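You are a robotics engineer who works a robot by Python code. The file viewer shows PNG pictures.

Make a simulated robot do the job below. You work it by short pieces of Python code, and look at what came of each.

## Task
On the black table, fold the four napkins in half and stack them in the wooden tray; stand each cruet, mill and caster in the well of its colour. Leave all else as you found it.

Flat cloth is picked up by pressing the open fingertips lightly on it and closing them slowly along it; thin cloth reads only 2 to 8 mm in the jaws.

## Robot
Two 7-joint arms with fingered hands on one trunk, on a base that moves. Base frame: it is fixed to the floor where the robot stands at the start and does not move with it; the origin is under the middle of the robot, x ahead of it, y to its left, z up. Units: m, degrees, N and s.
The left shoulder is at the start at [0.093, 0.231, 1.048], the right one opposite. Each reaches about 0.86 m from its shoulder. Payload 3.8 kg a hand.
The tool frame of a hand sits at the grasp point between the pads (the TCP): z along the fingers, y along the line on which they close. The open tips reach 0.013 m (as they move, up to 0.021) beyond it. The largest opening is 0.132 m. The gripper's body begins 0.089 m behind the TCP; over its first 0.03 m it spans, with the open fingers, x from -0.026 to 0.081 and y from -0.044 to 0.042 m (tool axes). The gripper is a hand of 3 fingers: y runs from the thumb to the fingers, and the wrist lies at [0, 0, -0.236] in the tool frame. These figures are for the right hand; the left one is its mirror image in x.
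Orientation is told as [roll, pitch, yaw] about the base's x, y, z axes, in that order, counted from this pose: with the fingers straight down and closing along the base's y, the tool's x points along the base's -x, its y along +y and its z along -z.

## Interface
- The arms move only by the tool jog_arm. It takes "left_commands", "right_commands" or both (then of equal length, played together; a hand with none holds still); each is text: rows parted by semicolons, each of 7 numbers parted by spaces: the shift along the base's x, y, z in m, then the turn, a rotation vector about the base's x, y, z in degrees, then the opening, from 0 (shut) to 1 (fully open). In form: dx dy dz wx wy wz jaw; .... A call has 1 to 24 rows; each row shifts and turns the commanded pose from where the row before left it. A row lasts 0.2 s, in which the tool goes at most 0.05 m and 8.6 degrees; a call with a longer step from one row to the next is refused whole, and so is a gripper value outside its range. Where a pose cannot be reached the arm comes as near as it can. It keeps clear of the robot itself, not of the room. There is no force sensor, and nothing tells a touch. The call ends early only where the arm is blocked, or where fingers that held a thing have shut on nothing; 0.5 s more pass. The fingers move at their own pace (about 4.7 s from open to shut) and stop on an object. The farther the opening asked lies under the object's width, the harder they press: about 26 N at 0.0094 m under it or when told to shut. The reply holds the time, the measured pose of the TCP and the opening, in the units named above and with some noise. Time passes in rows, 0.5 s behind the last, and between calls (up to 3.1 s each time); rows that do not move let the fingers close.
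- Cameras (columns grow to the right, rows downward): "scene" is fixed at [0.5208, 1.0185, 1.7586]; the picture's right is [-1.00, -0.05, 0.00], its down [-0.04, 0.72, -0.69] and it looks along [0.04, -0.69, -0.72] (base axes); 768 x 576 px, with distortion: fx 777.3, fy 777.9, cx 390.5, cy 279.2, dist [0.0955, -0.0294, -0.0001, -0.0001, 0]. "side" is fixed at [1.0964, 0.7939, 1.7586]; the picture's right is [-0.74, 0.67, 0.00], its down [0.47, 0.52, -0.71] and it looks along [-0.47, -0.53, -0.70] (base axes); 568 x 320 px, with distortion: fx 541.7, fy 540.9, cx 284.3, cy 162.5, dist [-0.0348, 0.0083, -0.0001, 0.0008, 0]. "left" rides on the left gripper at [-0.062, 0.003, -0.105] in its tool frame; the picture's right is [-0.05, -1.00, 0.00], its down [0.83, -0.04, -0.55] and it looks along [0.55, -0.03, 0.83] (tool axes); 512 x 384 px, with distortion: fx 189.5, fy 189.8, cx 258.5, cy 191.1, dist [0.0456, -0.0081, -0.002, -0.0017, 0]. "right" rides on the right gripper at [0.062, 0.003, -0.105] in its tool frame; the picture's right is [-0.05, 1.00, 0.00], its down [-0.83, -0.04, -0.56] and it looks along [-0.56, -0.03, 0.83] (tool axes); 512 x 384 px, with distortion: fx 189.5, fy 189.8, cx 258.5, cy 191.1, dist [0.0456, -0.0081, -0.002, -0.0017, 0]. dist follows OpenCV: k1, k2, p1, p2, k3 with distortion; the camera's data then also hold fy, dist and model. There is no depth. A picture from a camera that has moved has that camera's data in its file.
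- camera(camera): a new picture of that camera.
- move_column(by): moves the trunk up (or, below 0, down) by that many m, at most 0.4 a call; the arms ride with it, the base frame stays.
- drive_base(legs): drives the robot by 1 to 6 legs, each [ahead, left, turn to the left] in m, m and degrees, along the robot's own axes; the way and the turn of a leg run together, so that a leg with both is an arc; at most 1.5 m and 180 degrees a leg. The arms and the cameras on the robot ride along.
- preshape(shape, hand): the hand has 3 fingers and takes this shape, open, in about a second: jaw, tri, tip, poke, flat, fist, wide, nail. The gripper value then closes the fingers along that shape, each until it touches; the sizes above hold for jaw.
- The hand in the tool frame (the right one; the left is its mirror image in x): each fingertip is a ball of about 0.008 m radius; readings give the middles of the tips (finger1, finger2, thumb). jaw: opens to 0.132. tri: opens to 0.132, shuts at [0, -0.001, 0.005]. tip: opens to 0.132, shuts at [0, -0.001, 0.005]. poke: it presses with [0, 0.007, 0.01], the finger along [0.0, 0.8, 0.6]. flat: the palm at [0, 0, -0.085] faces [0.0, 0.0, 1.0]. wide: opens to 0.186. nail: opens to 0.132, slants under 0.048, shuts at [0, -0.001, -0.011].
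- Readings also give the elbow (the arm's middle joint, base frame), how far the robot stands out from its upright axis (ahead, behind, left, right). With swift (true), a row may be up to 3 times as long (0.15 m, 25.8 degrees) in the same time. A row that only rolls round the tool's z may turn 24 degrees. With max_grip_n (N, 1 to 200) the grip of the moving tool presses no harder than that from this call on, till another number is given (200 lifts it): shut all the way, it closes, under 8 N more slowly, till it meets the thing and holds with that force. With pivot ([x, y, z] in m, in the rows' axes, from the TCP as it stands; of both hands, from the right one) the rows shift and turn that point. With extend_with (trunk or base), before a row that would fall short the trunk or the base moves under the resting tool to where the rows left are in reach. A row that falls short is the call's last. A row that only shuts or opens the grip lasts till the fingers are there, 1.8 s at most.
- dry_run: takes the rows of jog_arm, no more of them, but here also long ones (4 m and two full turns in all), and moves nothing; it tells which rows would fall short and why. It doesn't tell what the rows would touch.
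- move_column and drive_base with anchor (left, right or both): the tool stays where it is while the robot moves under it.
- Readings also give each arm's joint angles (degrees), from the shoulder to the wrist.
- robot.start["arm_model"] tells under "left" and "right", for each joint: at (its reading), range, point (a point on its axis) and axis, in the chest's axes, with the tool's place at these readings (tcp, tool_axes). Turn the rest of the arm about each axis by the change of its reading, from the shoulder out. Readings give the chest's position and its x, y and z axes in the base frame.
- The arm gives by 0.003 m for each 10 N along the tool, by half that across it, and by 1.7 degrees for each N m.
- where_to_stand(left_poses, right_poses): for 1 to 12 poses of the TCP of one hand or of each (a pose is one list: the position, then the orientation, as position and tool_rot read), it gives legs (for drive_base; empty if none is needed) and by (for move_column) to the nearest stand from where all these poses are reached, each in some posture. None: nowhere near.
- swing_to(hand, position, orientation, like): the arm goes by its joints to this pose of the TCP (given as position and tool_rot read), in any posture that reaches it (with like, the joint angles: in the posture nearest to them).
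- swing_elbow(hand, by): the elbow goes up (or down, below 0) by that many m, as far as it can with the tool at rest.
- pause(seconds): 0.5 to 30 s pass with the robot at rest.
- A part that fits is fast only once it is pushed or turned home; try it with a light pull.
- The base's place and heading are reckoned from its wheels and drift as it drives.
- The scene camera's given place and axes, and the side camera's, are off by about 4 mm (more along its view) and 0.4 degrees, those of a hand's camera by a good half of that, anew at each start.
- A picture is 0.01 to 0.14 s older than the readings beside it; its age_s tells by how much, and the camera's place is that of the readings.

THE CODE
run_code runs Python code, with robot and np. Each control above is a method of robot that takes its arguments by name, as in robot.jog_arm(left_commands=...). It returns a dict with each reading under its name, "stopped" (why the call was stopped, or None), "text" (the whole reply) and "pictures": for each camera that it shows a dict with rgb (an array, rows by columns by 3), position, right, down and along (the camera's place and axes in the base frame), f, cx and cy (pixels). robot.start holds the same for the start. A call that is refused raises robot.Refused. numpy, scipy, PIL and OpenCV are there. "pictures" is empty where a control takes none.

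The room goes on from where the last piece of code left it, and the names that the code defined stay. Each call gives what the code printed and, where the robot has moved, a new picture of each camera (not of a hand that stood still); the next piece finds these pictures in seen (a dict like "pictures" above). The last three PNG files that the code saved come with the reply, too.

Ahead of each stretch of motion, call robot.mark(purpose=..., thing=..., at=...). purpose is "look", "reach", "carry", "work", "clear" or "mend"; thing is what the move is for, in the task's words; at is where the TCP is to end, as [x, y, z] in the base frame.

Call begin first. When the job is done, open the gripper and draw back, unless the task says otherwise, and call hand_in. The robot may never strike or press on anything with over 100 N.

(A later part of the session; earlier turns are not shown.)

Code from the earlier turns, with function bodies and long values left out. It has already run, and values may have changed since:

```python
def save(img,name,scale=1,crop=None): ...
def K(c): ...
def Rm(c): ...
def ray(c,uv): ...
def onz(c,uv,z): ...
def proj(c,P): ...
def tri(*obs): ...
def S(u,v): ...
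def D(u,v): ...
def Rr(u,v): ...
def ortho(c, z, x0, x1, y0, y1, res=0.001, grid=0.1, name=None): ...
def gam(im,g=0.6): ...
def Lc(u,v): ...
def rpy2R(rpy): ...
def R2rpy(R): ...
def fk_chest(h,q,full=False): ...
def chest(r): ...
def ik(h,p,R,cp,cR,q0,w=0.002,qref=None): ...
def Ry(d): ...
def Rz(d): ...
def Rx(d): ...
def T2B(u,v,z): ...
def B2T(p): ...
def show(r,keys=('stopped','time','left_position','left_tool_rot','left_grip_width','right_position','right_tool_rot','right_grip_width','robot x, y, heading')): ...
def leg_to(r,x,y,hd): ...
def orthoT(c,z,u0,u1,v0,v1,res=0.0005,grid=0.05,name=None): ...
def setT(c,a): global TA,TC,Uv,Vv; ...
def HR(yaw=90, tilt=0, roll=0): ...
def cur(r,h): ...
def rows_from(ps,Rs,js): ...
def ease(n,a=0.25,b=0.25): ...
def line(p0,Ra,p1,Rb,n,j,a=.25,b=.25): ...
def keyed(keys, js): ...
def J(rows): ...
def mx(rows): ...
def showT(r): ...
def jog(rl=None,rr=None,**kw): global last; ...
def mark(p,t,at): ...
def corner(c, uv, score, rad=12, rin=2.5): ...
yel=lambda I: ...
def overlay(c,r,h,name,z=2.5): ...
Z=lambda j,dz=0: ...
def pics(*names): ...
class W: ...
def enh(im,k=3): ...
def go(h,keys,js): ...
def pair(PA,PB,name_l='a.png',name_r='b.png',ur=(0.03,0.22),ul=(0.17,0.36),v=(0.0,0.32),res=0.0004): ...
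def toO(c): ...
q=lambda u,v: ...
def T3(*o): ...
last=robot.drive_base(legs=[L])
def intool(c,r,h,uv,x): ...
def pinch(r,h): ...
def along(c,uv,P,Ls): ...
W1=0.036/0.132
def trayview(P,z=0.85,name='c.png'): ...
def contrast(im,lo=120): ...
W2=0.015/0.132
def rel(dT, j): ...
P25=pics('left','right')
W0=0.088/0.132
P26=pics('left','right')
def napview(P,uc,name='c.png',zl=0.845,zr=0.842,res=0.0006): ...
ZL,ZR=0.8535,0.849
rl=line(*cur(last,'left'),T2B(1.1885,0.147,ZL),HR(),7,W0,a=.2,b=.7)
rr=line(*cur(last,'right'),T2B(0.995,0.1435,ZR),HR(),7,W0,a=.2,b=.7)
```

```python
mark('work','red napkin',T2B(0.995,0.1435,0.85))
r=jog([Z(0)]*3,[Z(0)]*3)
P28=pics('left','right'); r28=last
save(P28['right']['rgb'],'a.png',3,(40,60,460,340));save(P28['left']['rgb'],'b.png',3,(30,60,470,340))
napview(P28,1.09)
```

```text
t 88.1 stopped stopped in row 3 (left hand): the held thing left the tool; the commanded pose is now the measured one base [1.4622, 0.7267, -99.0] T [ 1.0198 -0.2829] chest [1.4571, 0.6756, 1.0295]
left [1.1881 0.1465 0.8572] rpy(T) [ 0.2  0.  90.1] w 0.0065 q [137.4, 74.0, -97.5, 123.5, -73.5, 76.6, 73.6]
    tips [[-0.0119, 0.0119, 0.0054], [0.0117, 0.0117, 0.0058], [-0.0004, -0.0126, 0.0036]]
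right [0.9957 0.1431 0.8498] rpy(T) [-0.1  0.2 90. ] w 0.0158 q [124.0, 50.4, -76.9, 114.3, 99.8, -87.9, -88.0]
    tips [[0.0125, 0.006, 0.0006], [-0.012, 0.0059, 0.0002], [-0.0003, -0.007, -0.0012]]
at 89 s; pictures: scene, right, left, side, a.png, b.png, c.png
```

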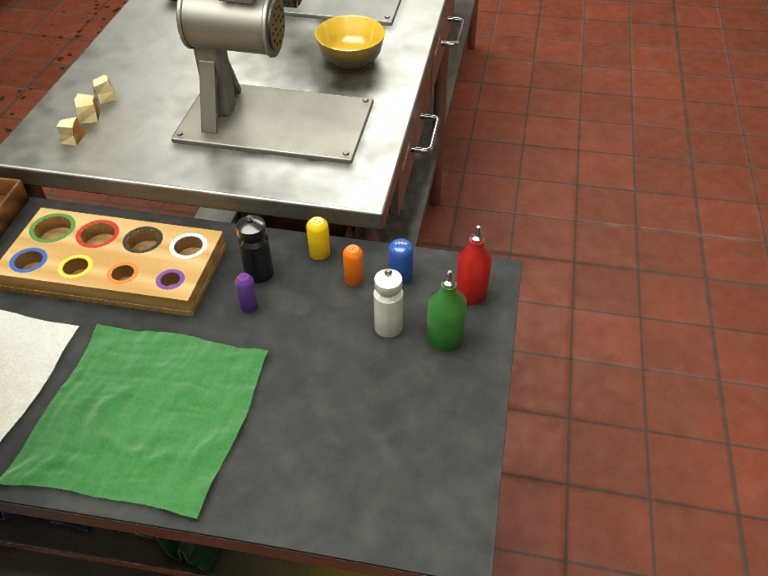

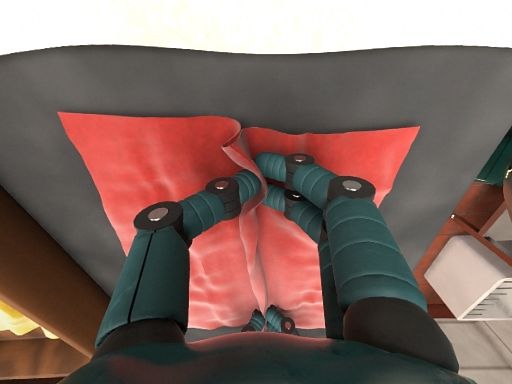

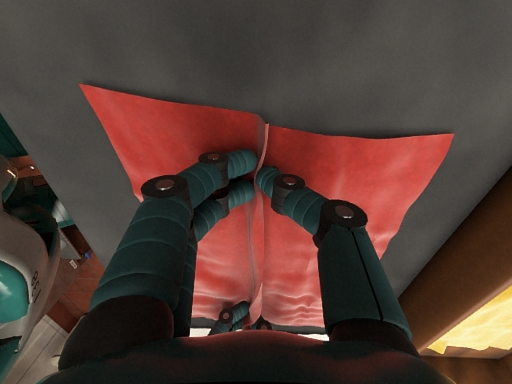

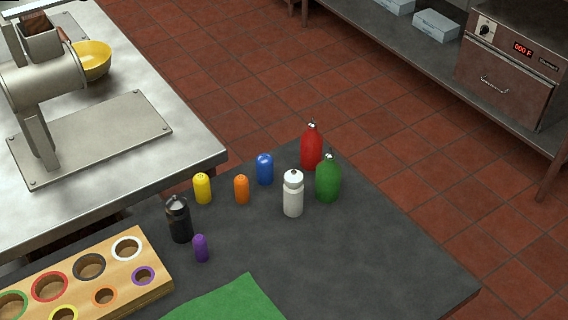

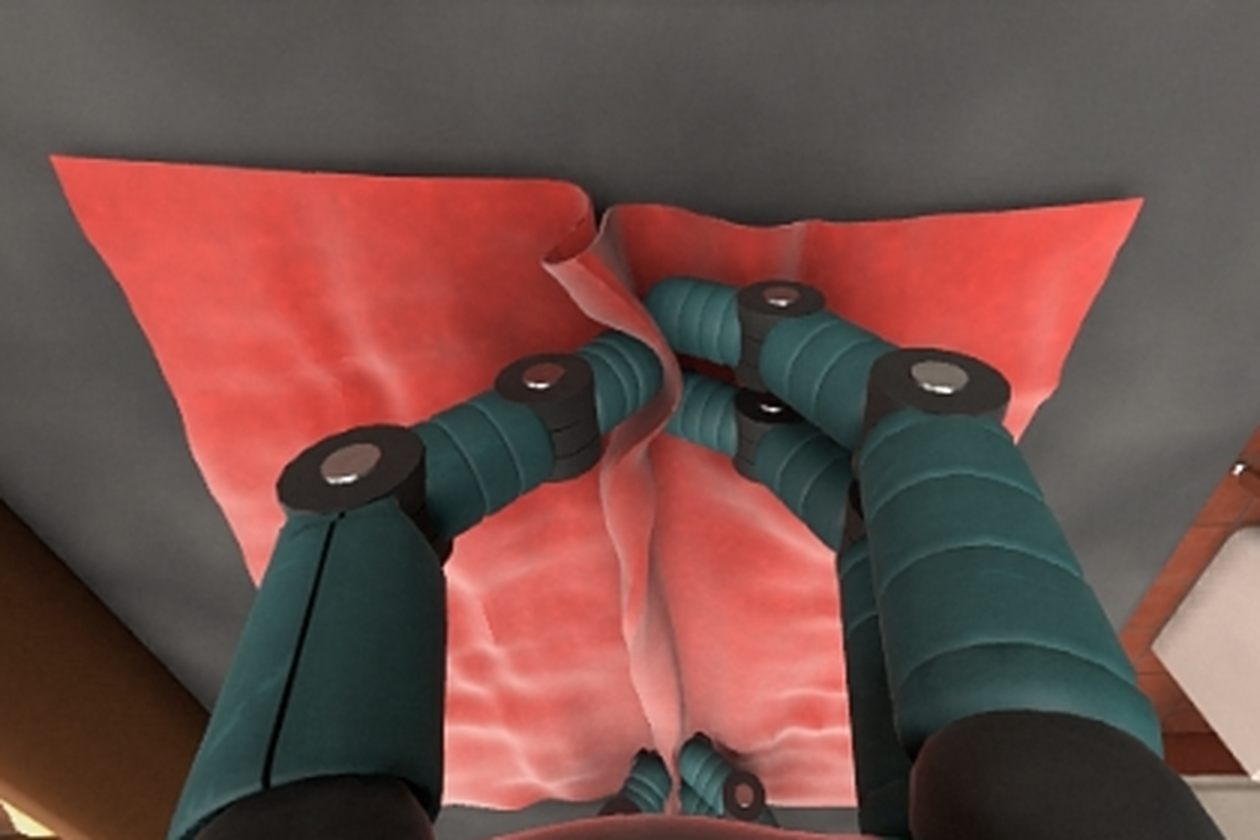

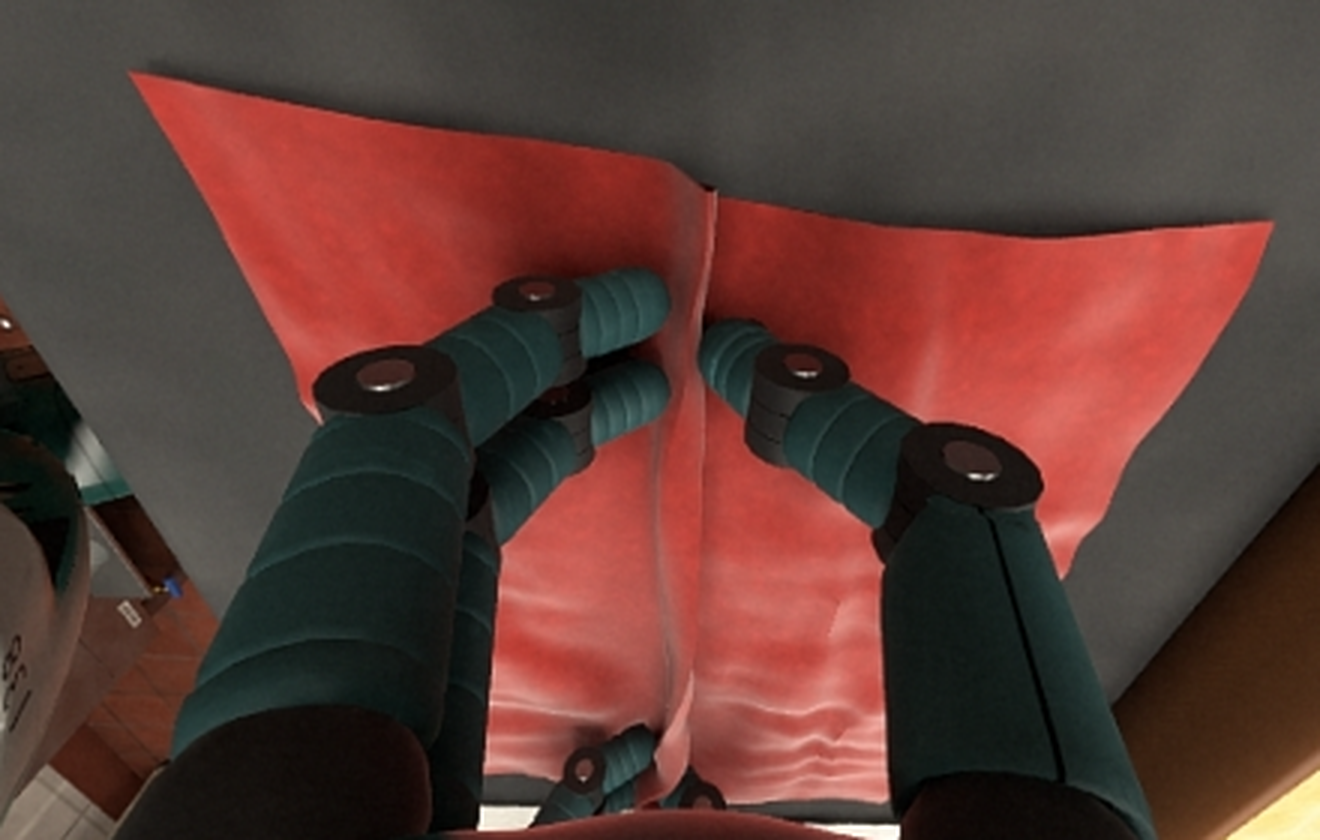

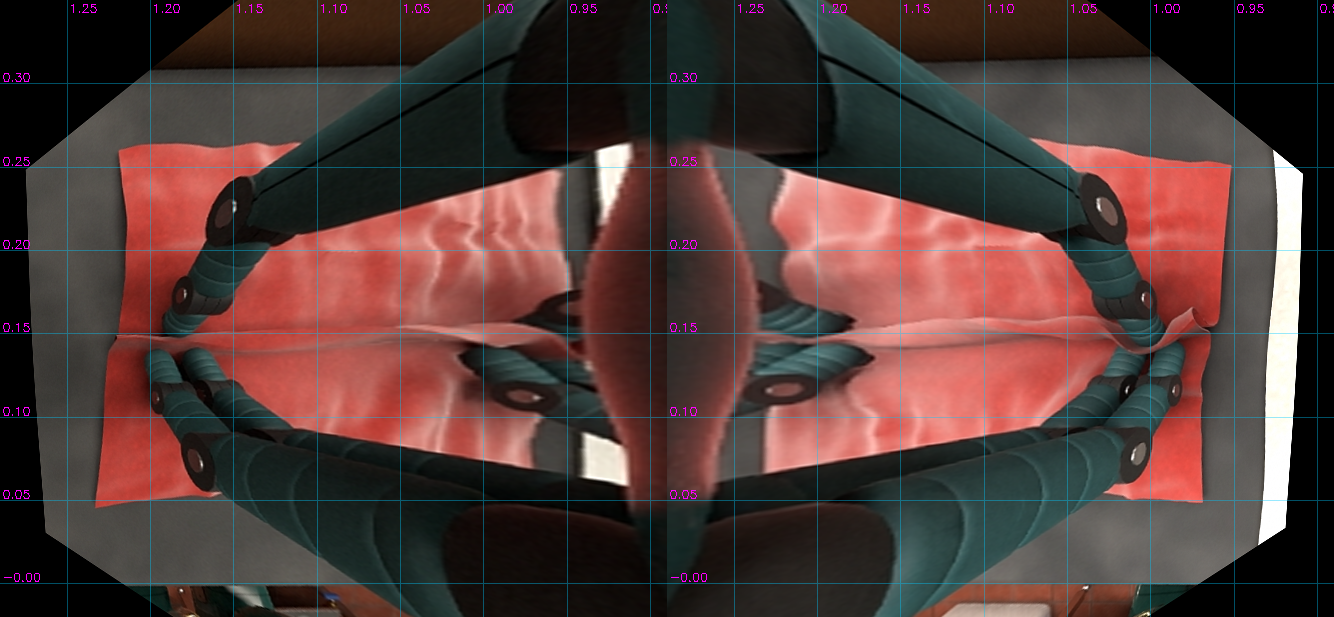

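```python
r=jog([Z(0,-0.0035),Z(0),Z(0)],[Z(0)]*3)
P29=pics('left','right'); r29=last
save(P29['right']['rgb'],'a.png',3,(40,60,460,340));save(P29['left']['rgb'],'b.png',3,(30,60,470,340))
```

```text
t 89.4 stopped None base [1.4622, 0.7267, -99.0] T [ 1.0198 -0.2829] chest [1.4571, 0.676, 1.0295]
left [1.1872 0.1459 0.8568] rpy(T) [ 0.2 -0.2 90.2] w 0.0 q [137.3, 73.7, -97.5, 123.4, -73.6, 76.7, 73.8]
    tips [[-0.0123, 0.0092, 0.0049], [0.0122, 0.0087, 0.0039], [0.0002, -0.0027, 0.0028]]
right [0.9963 0.1432 0.8508] rpy(T) [-0.1  0.1 90. ] w 0.0077 q [124.1, 50.4, -76.8, 114.2, 99.8, -87.9, -88.1]
    tips [[0.0115, 0.0049, 0.0023], [-0.0122, 0.0048, 0.0033], [-0.0003, -0.006, -0.0002]]
at 89 s; pictures: scene, side, a.png, b.png
```

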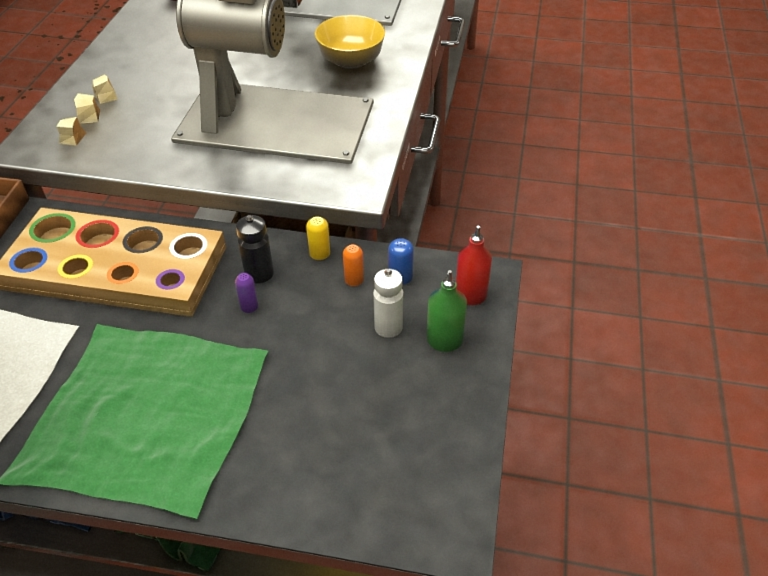

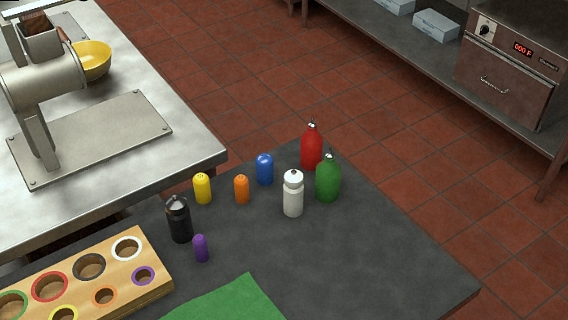

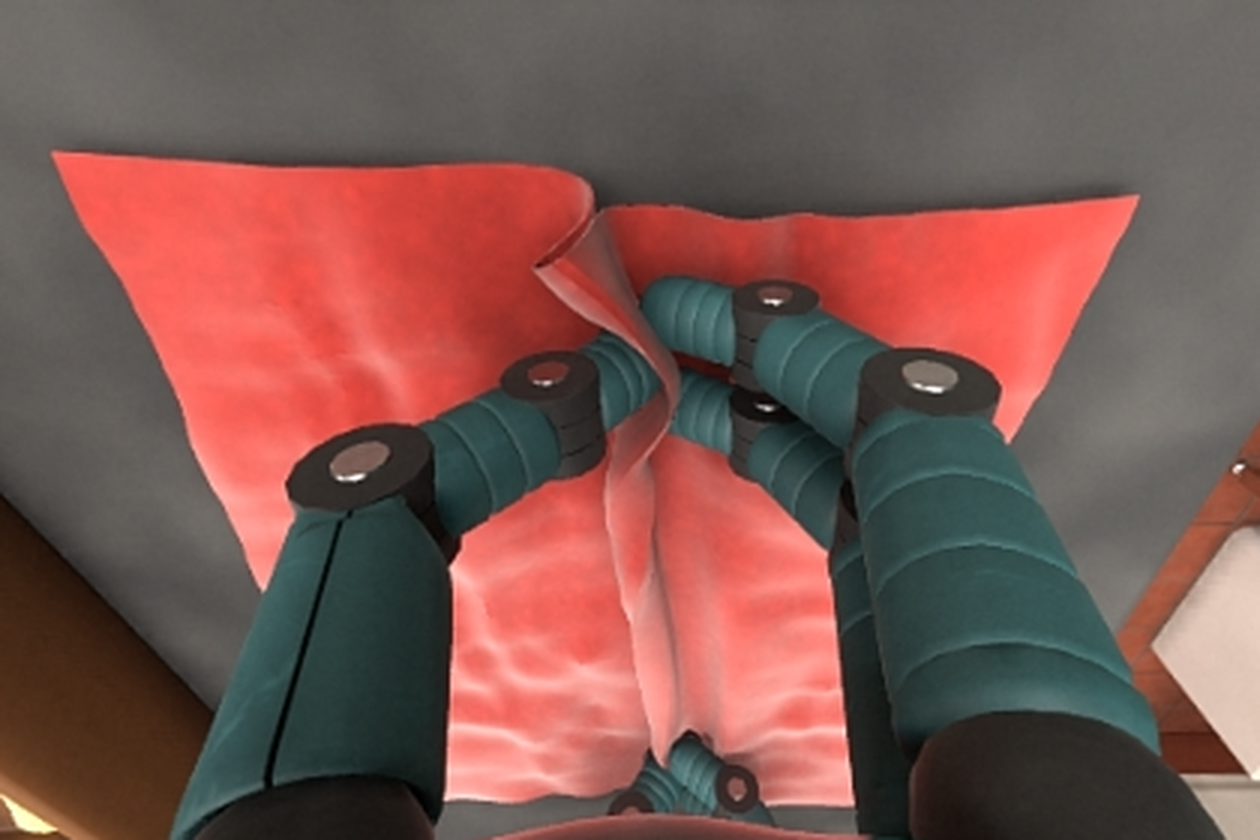

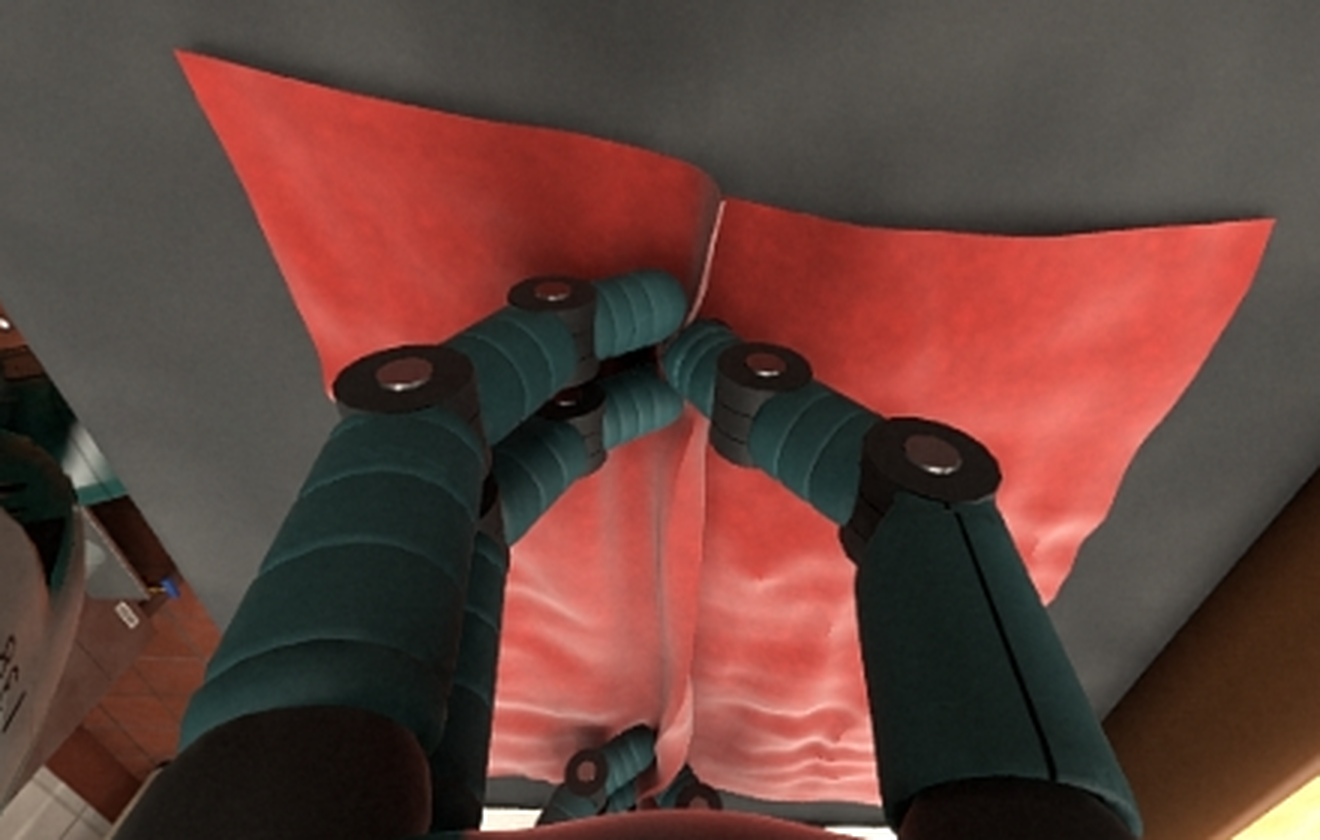

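```python
mark('work','red napkin',T2B(0.995,0.1435,0.885))
rows=[Z(0,d) for d in (0.003,0.006,0.008,0.008,0.006,0.003)]
r=jog(rows,rows)
P30=pics('left','right'); r30=last
save(P30['right']['rgb'],'a.png',3,(40,60,460,340));save(P30['left']['rgb'],'b.png',3,(30,60,470,340))
napview(P30,1.09)
```

```text
t 91.1 stopped None base [1.4622, 0.7267, -99.0] T [ 1.0198 -0.2829] chest [1.4571, 0.6748, 1.0293]
left [1.1873 0.1474 0.8848] rpy(T) [ 0.1  0.2 90.1] w 0.0 q [139.6, 74.8, -95.1, 122.3, -70.2, 79.9, 72.5]
    tips [[-0.012, 0.0077, 0.0053], [0.012, 0.007, 0.0036], [0.0002, -0.0027, 0.0028]]
right [0.9962 0.1429 0.8825] rpy(T) [ 0.   0.2 90.1] w 0.0055 q [126.7, 50.9, -74.2, 113.1, 103.5, -90.9, -88.6]
    tips [[0.0123, 0.004, 0.0028], [-0.0124, 0.0045, 0.0039], [-0.0003, -0.006, -0.0002]]
at 91 s; pictures: scene, right, left, side, a.png, b.png, c.png
```

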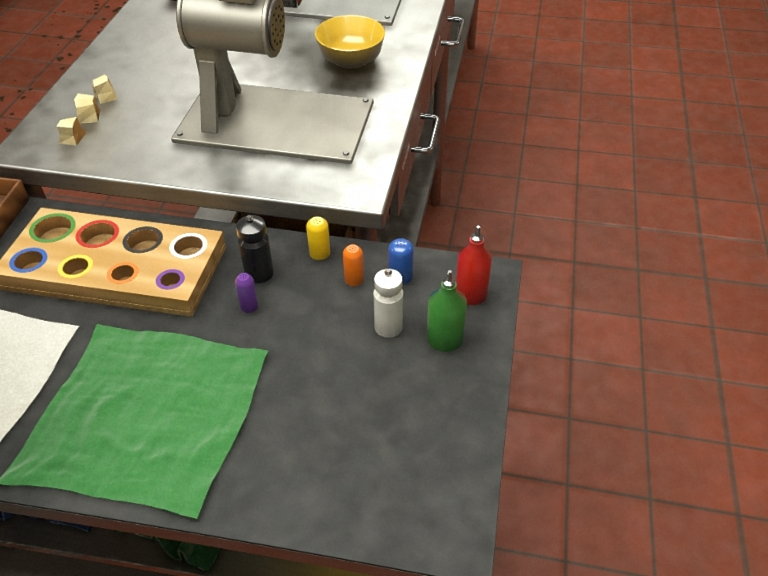

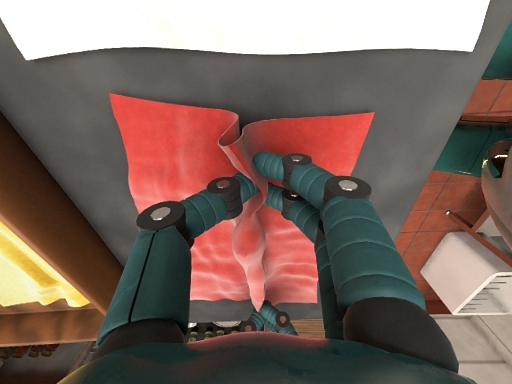

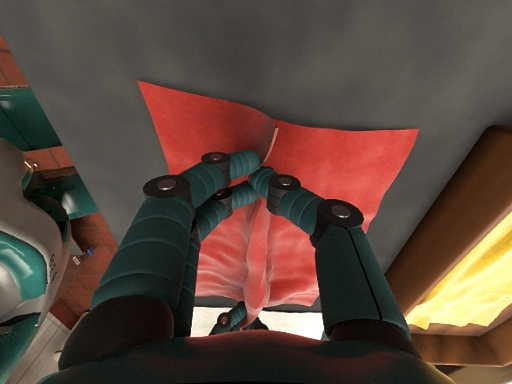

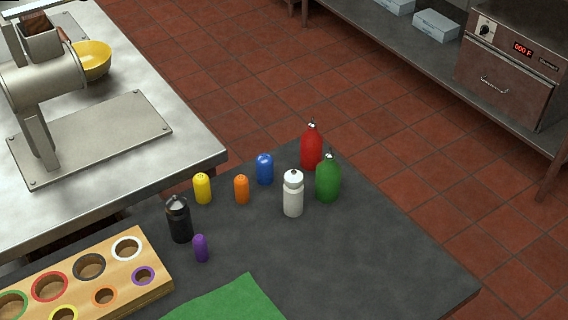

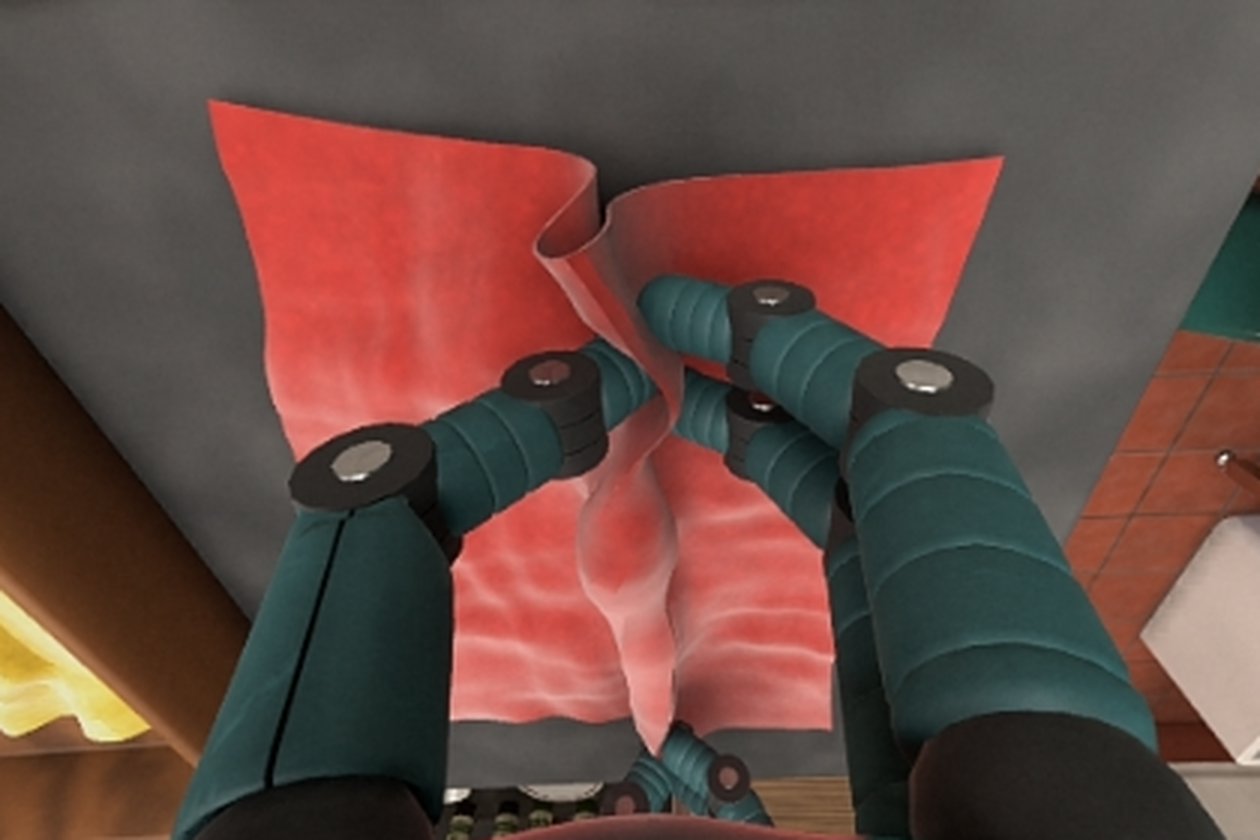

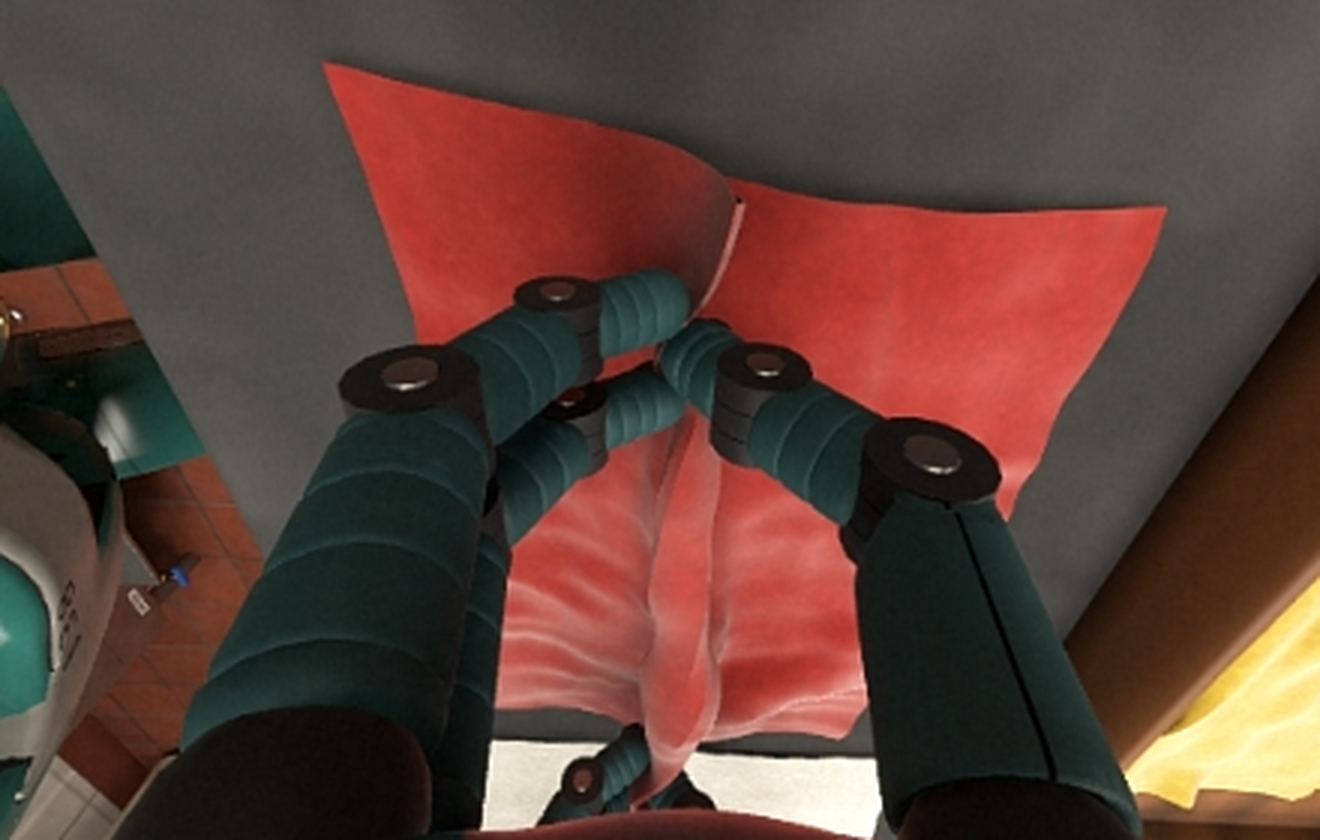

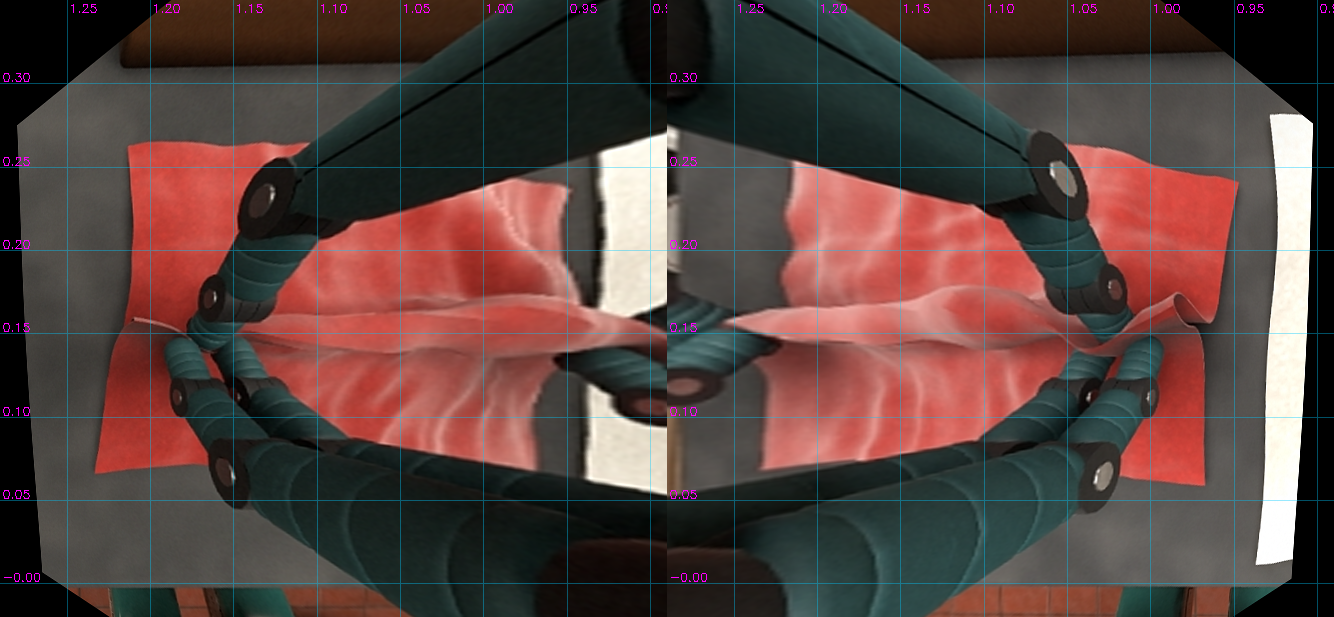

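```python
mark('work','red napkin',T2B(0.995,0.16,1.02))
rl=go('left',[(14,(1.181,0.16,1.02),HR())],0)
rr=go('right',[(14,(0.995,0.16,1.012),HR())],0)
r=jog(rl,rr)
P31=pics('left','right'); r31=last
save(P31['right']['rgb'],'a.png',4,(140,50,400,340));save(P31['left']['rgb'],'b.png',4,(140,50,400,340))
```

```text
t 94.2 stopped None base [1.4622, 0.7267, -99.0] T [ 1.0198 -0.2829] chest [1.457, 0.6748, 1.0292]
left [1.1822 0.1599 1.0201] rpy(T) [ 0.2  0.1 90.1] w 0.0 q [151.0, 72.4, -88.4, 107.3, -57.2, 96.5, 66.5]
    tips [[-0.012, 0.0077, 0.0053], [0.012, 0.007, 0.0036], [0.0002, -0.0027, 0.0028]]
right [0.9948 0.1605 1.0123] rpy(T) [-0.   0.2 89.9] w 0.005 q [137.8, 50.5, -67.6, 98.9, 114.5, -103.8, -95.4]
    tips [[0.0118, 0.0036, 0.004], [-0.0118, 0.0041, 0.0042], [-0.0003, -0.006, -0.0002]]
at 95 s; pictures: scene, right, left, side, a.png, b.png
```

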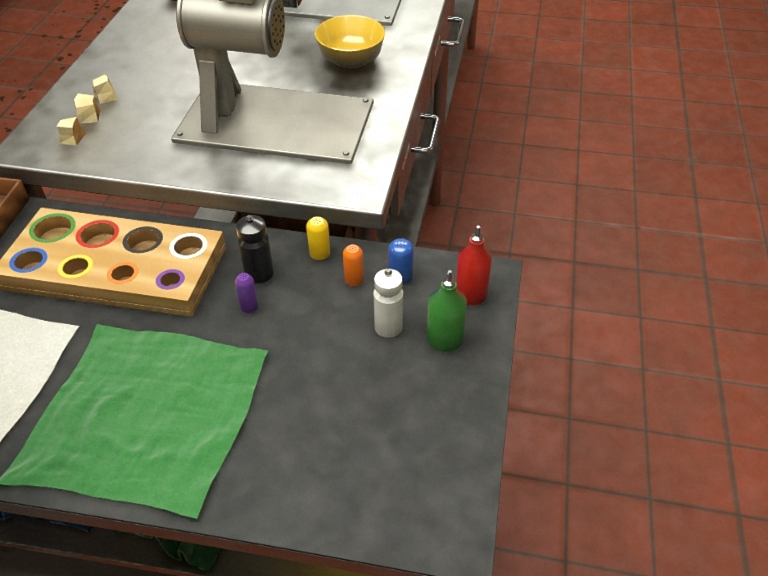

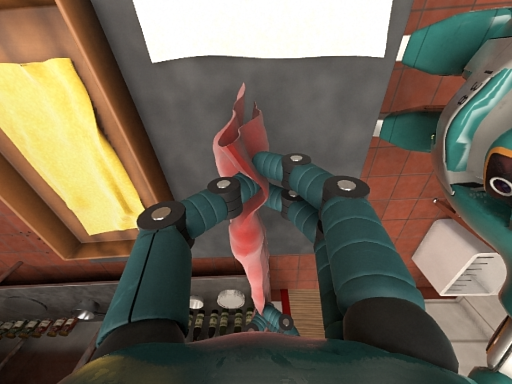

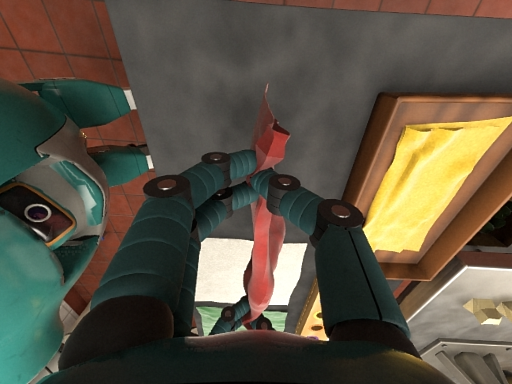

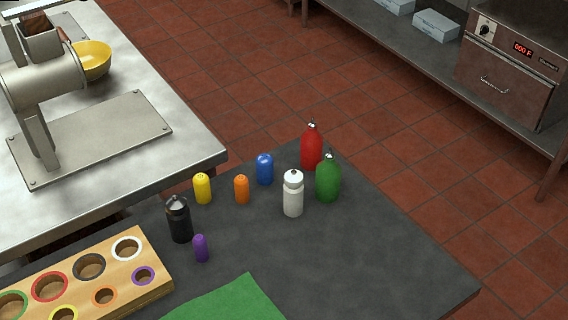

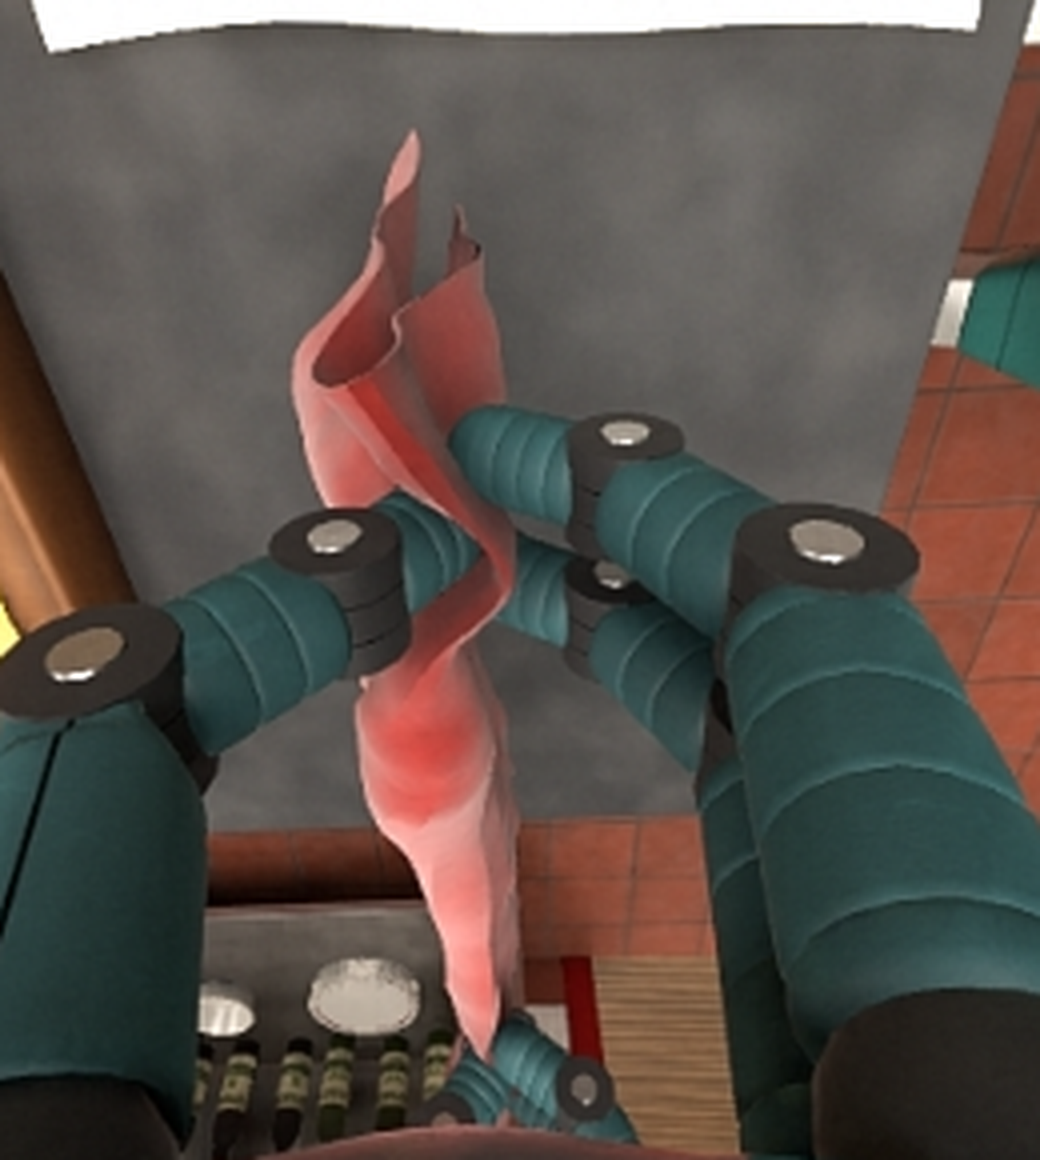

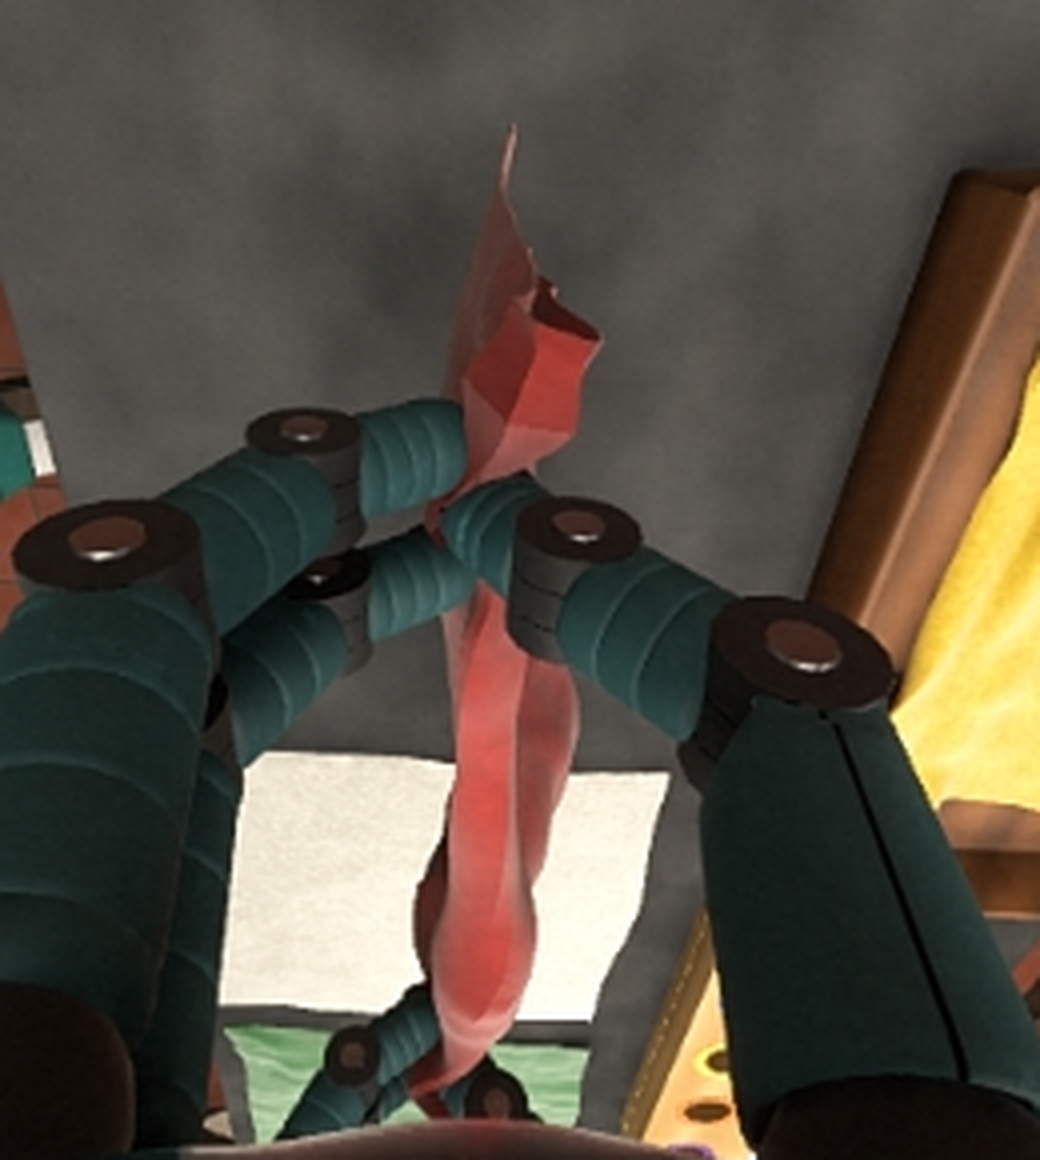

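```python
UL,UR=1.151,0.964
mark('carry','red napkin',T2B(UR,0.41,0.885))
rl=go('left',[(7,(1.166,0.33,1.058),HR(tilt=15)),(14,(UL,0.505,1.025),HR(tilt=32)),(18,(UL,0.495,0.985),HR(tilt=32)),(22,(UL,0.47,0.95),HR(tilt=31))],0)
rr=go('right',[(7,(0.980,0.33,1.045),HR(tilt=15)),(14,(UR,0.508,1.005),HR(tilt=32)),(18,(UR,0.503,0.965),HR(tilt=32)),(22,(UR,0.485,0.932),HR(tilt=31))],0)
print(mx(rl),robot.dry_run(left_commands=J(rl),right_commands=J(rr))['text'])
r=jog(rl,rr)
P32=pics('left','right'); r32=last
save(P32['right']['rgb'],'a.png',4,(140,50,400,340));save(P32['left']['rgb'],'b.png',4,(140,50,400,340))
trayview(P32,0.853)
```

```text
(22, np.float64(0.0336), np.float64(3.23)) every row is in reach
left fingertips at the last pose, as now bent (base frame): [[1.476, -0.036, 0.942], [1.452, -0.032, 0.943], [1.463, -0.042, 0.949]]
right fingertips at the last pose, as now bent (base frame): [[1.264, -0.017, 0.927], [1.288, -0.021, 0.927], [1.275, -0.026, 0.935]]
t 99.7 stopped None base [1.4622, 0.7267, -99.0] T [ 1.0198 -0.2829] chest [1.457, 0.6744, 1.0285]
left [1.1508 0.47   0.9501] rpy(T) [-31.3  -0.1  90. ] w 0.0 q [136.5, 47.9, -95.2, 64.4, -90.0, 66.9, 47.4]
    tips [[-0.012, 0.0077, 0.0053], [0.012, 0.007, 0.0036], [-0.0005, -0.0018, 0.003]]
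right [0.9642 0.4852 0.9323] rpy(T) [-31.1  -0.3  90.2] w 0.0046 q [128.9, 38.1, -80.3, 54.7, 78.1, -73.5, -132.0]
    tips [[0.0118, 0.0036, 0.004], [-0.0118, 0.0041, 0.0042], [-0.0003, -0.006, -0.0002]]
at 100 s; pictures: scene, right, left, side, a.png, b.png, c.png
```

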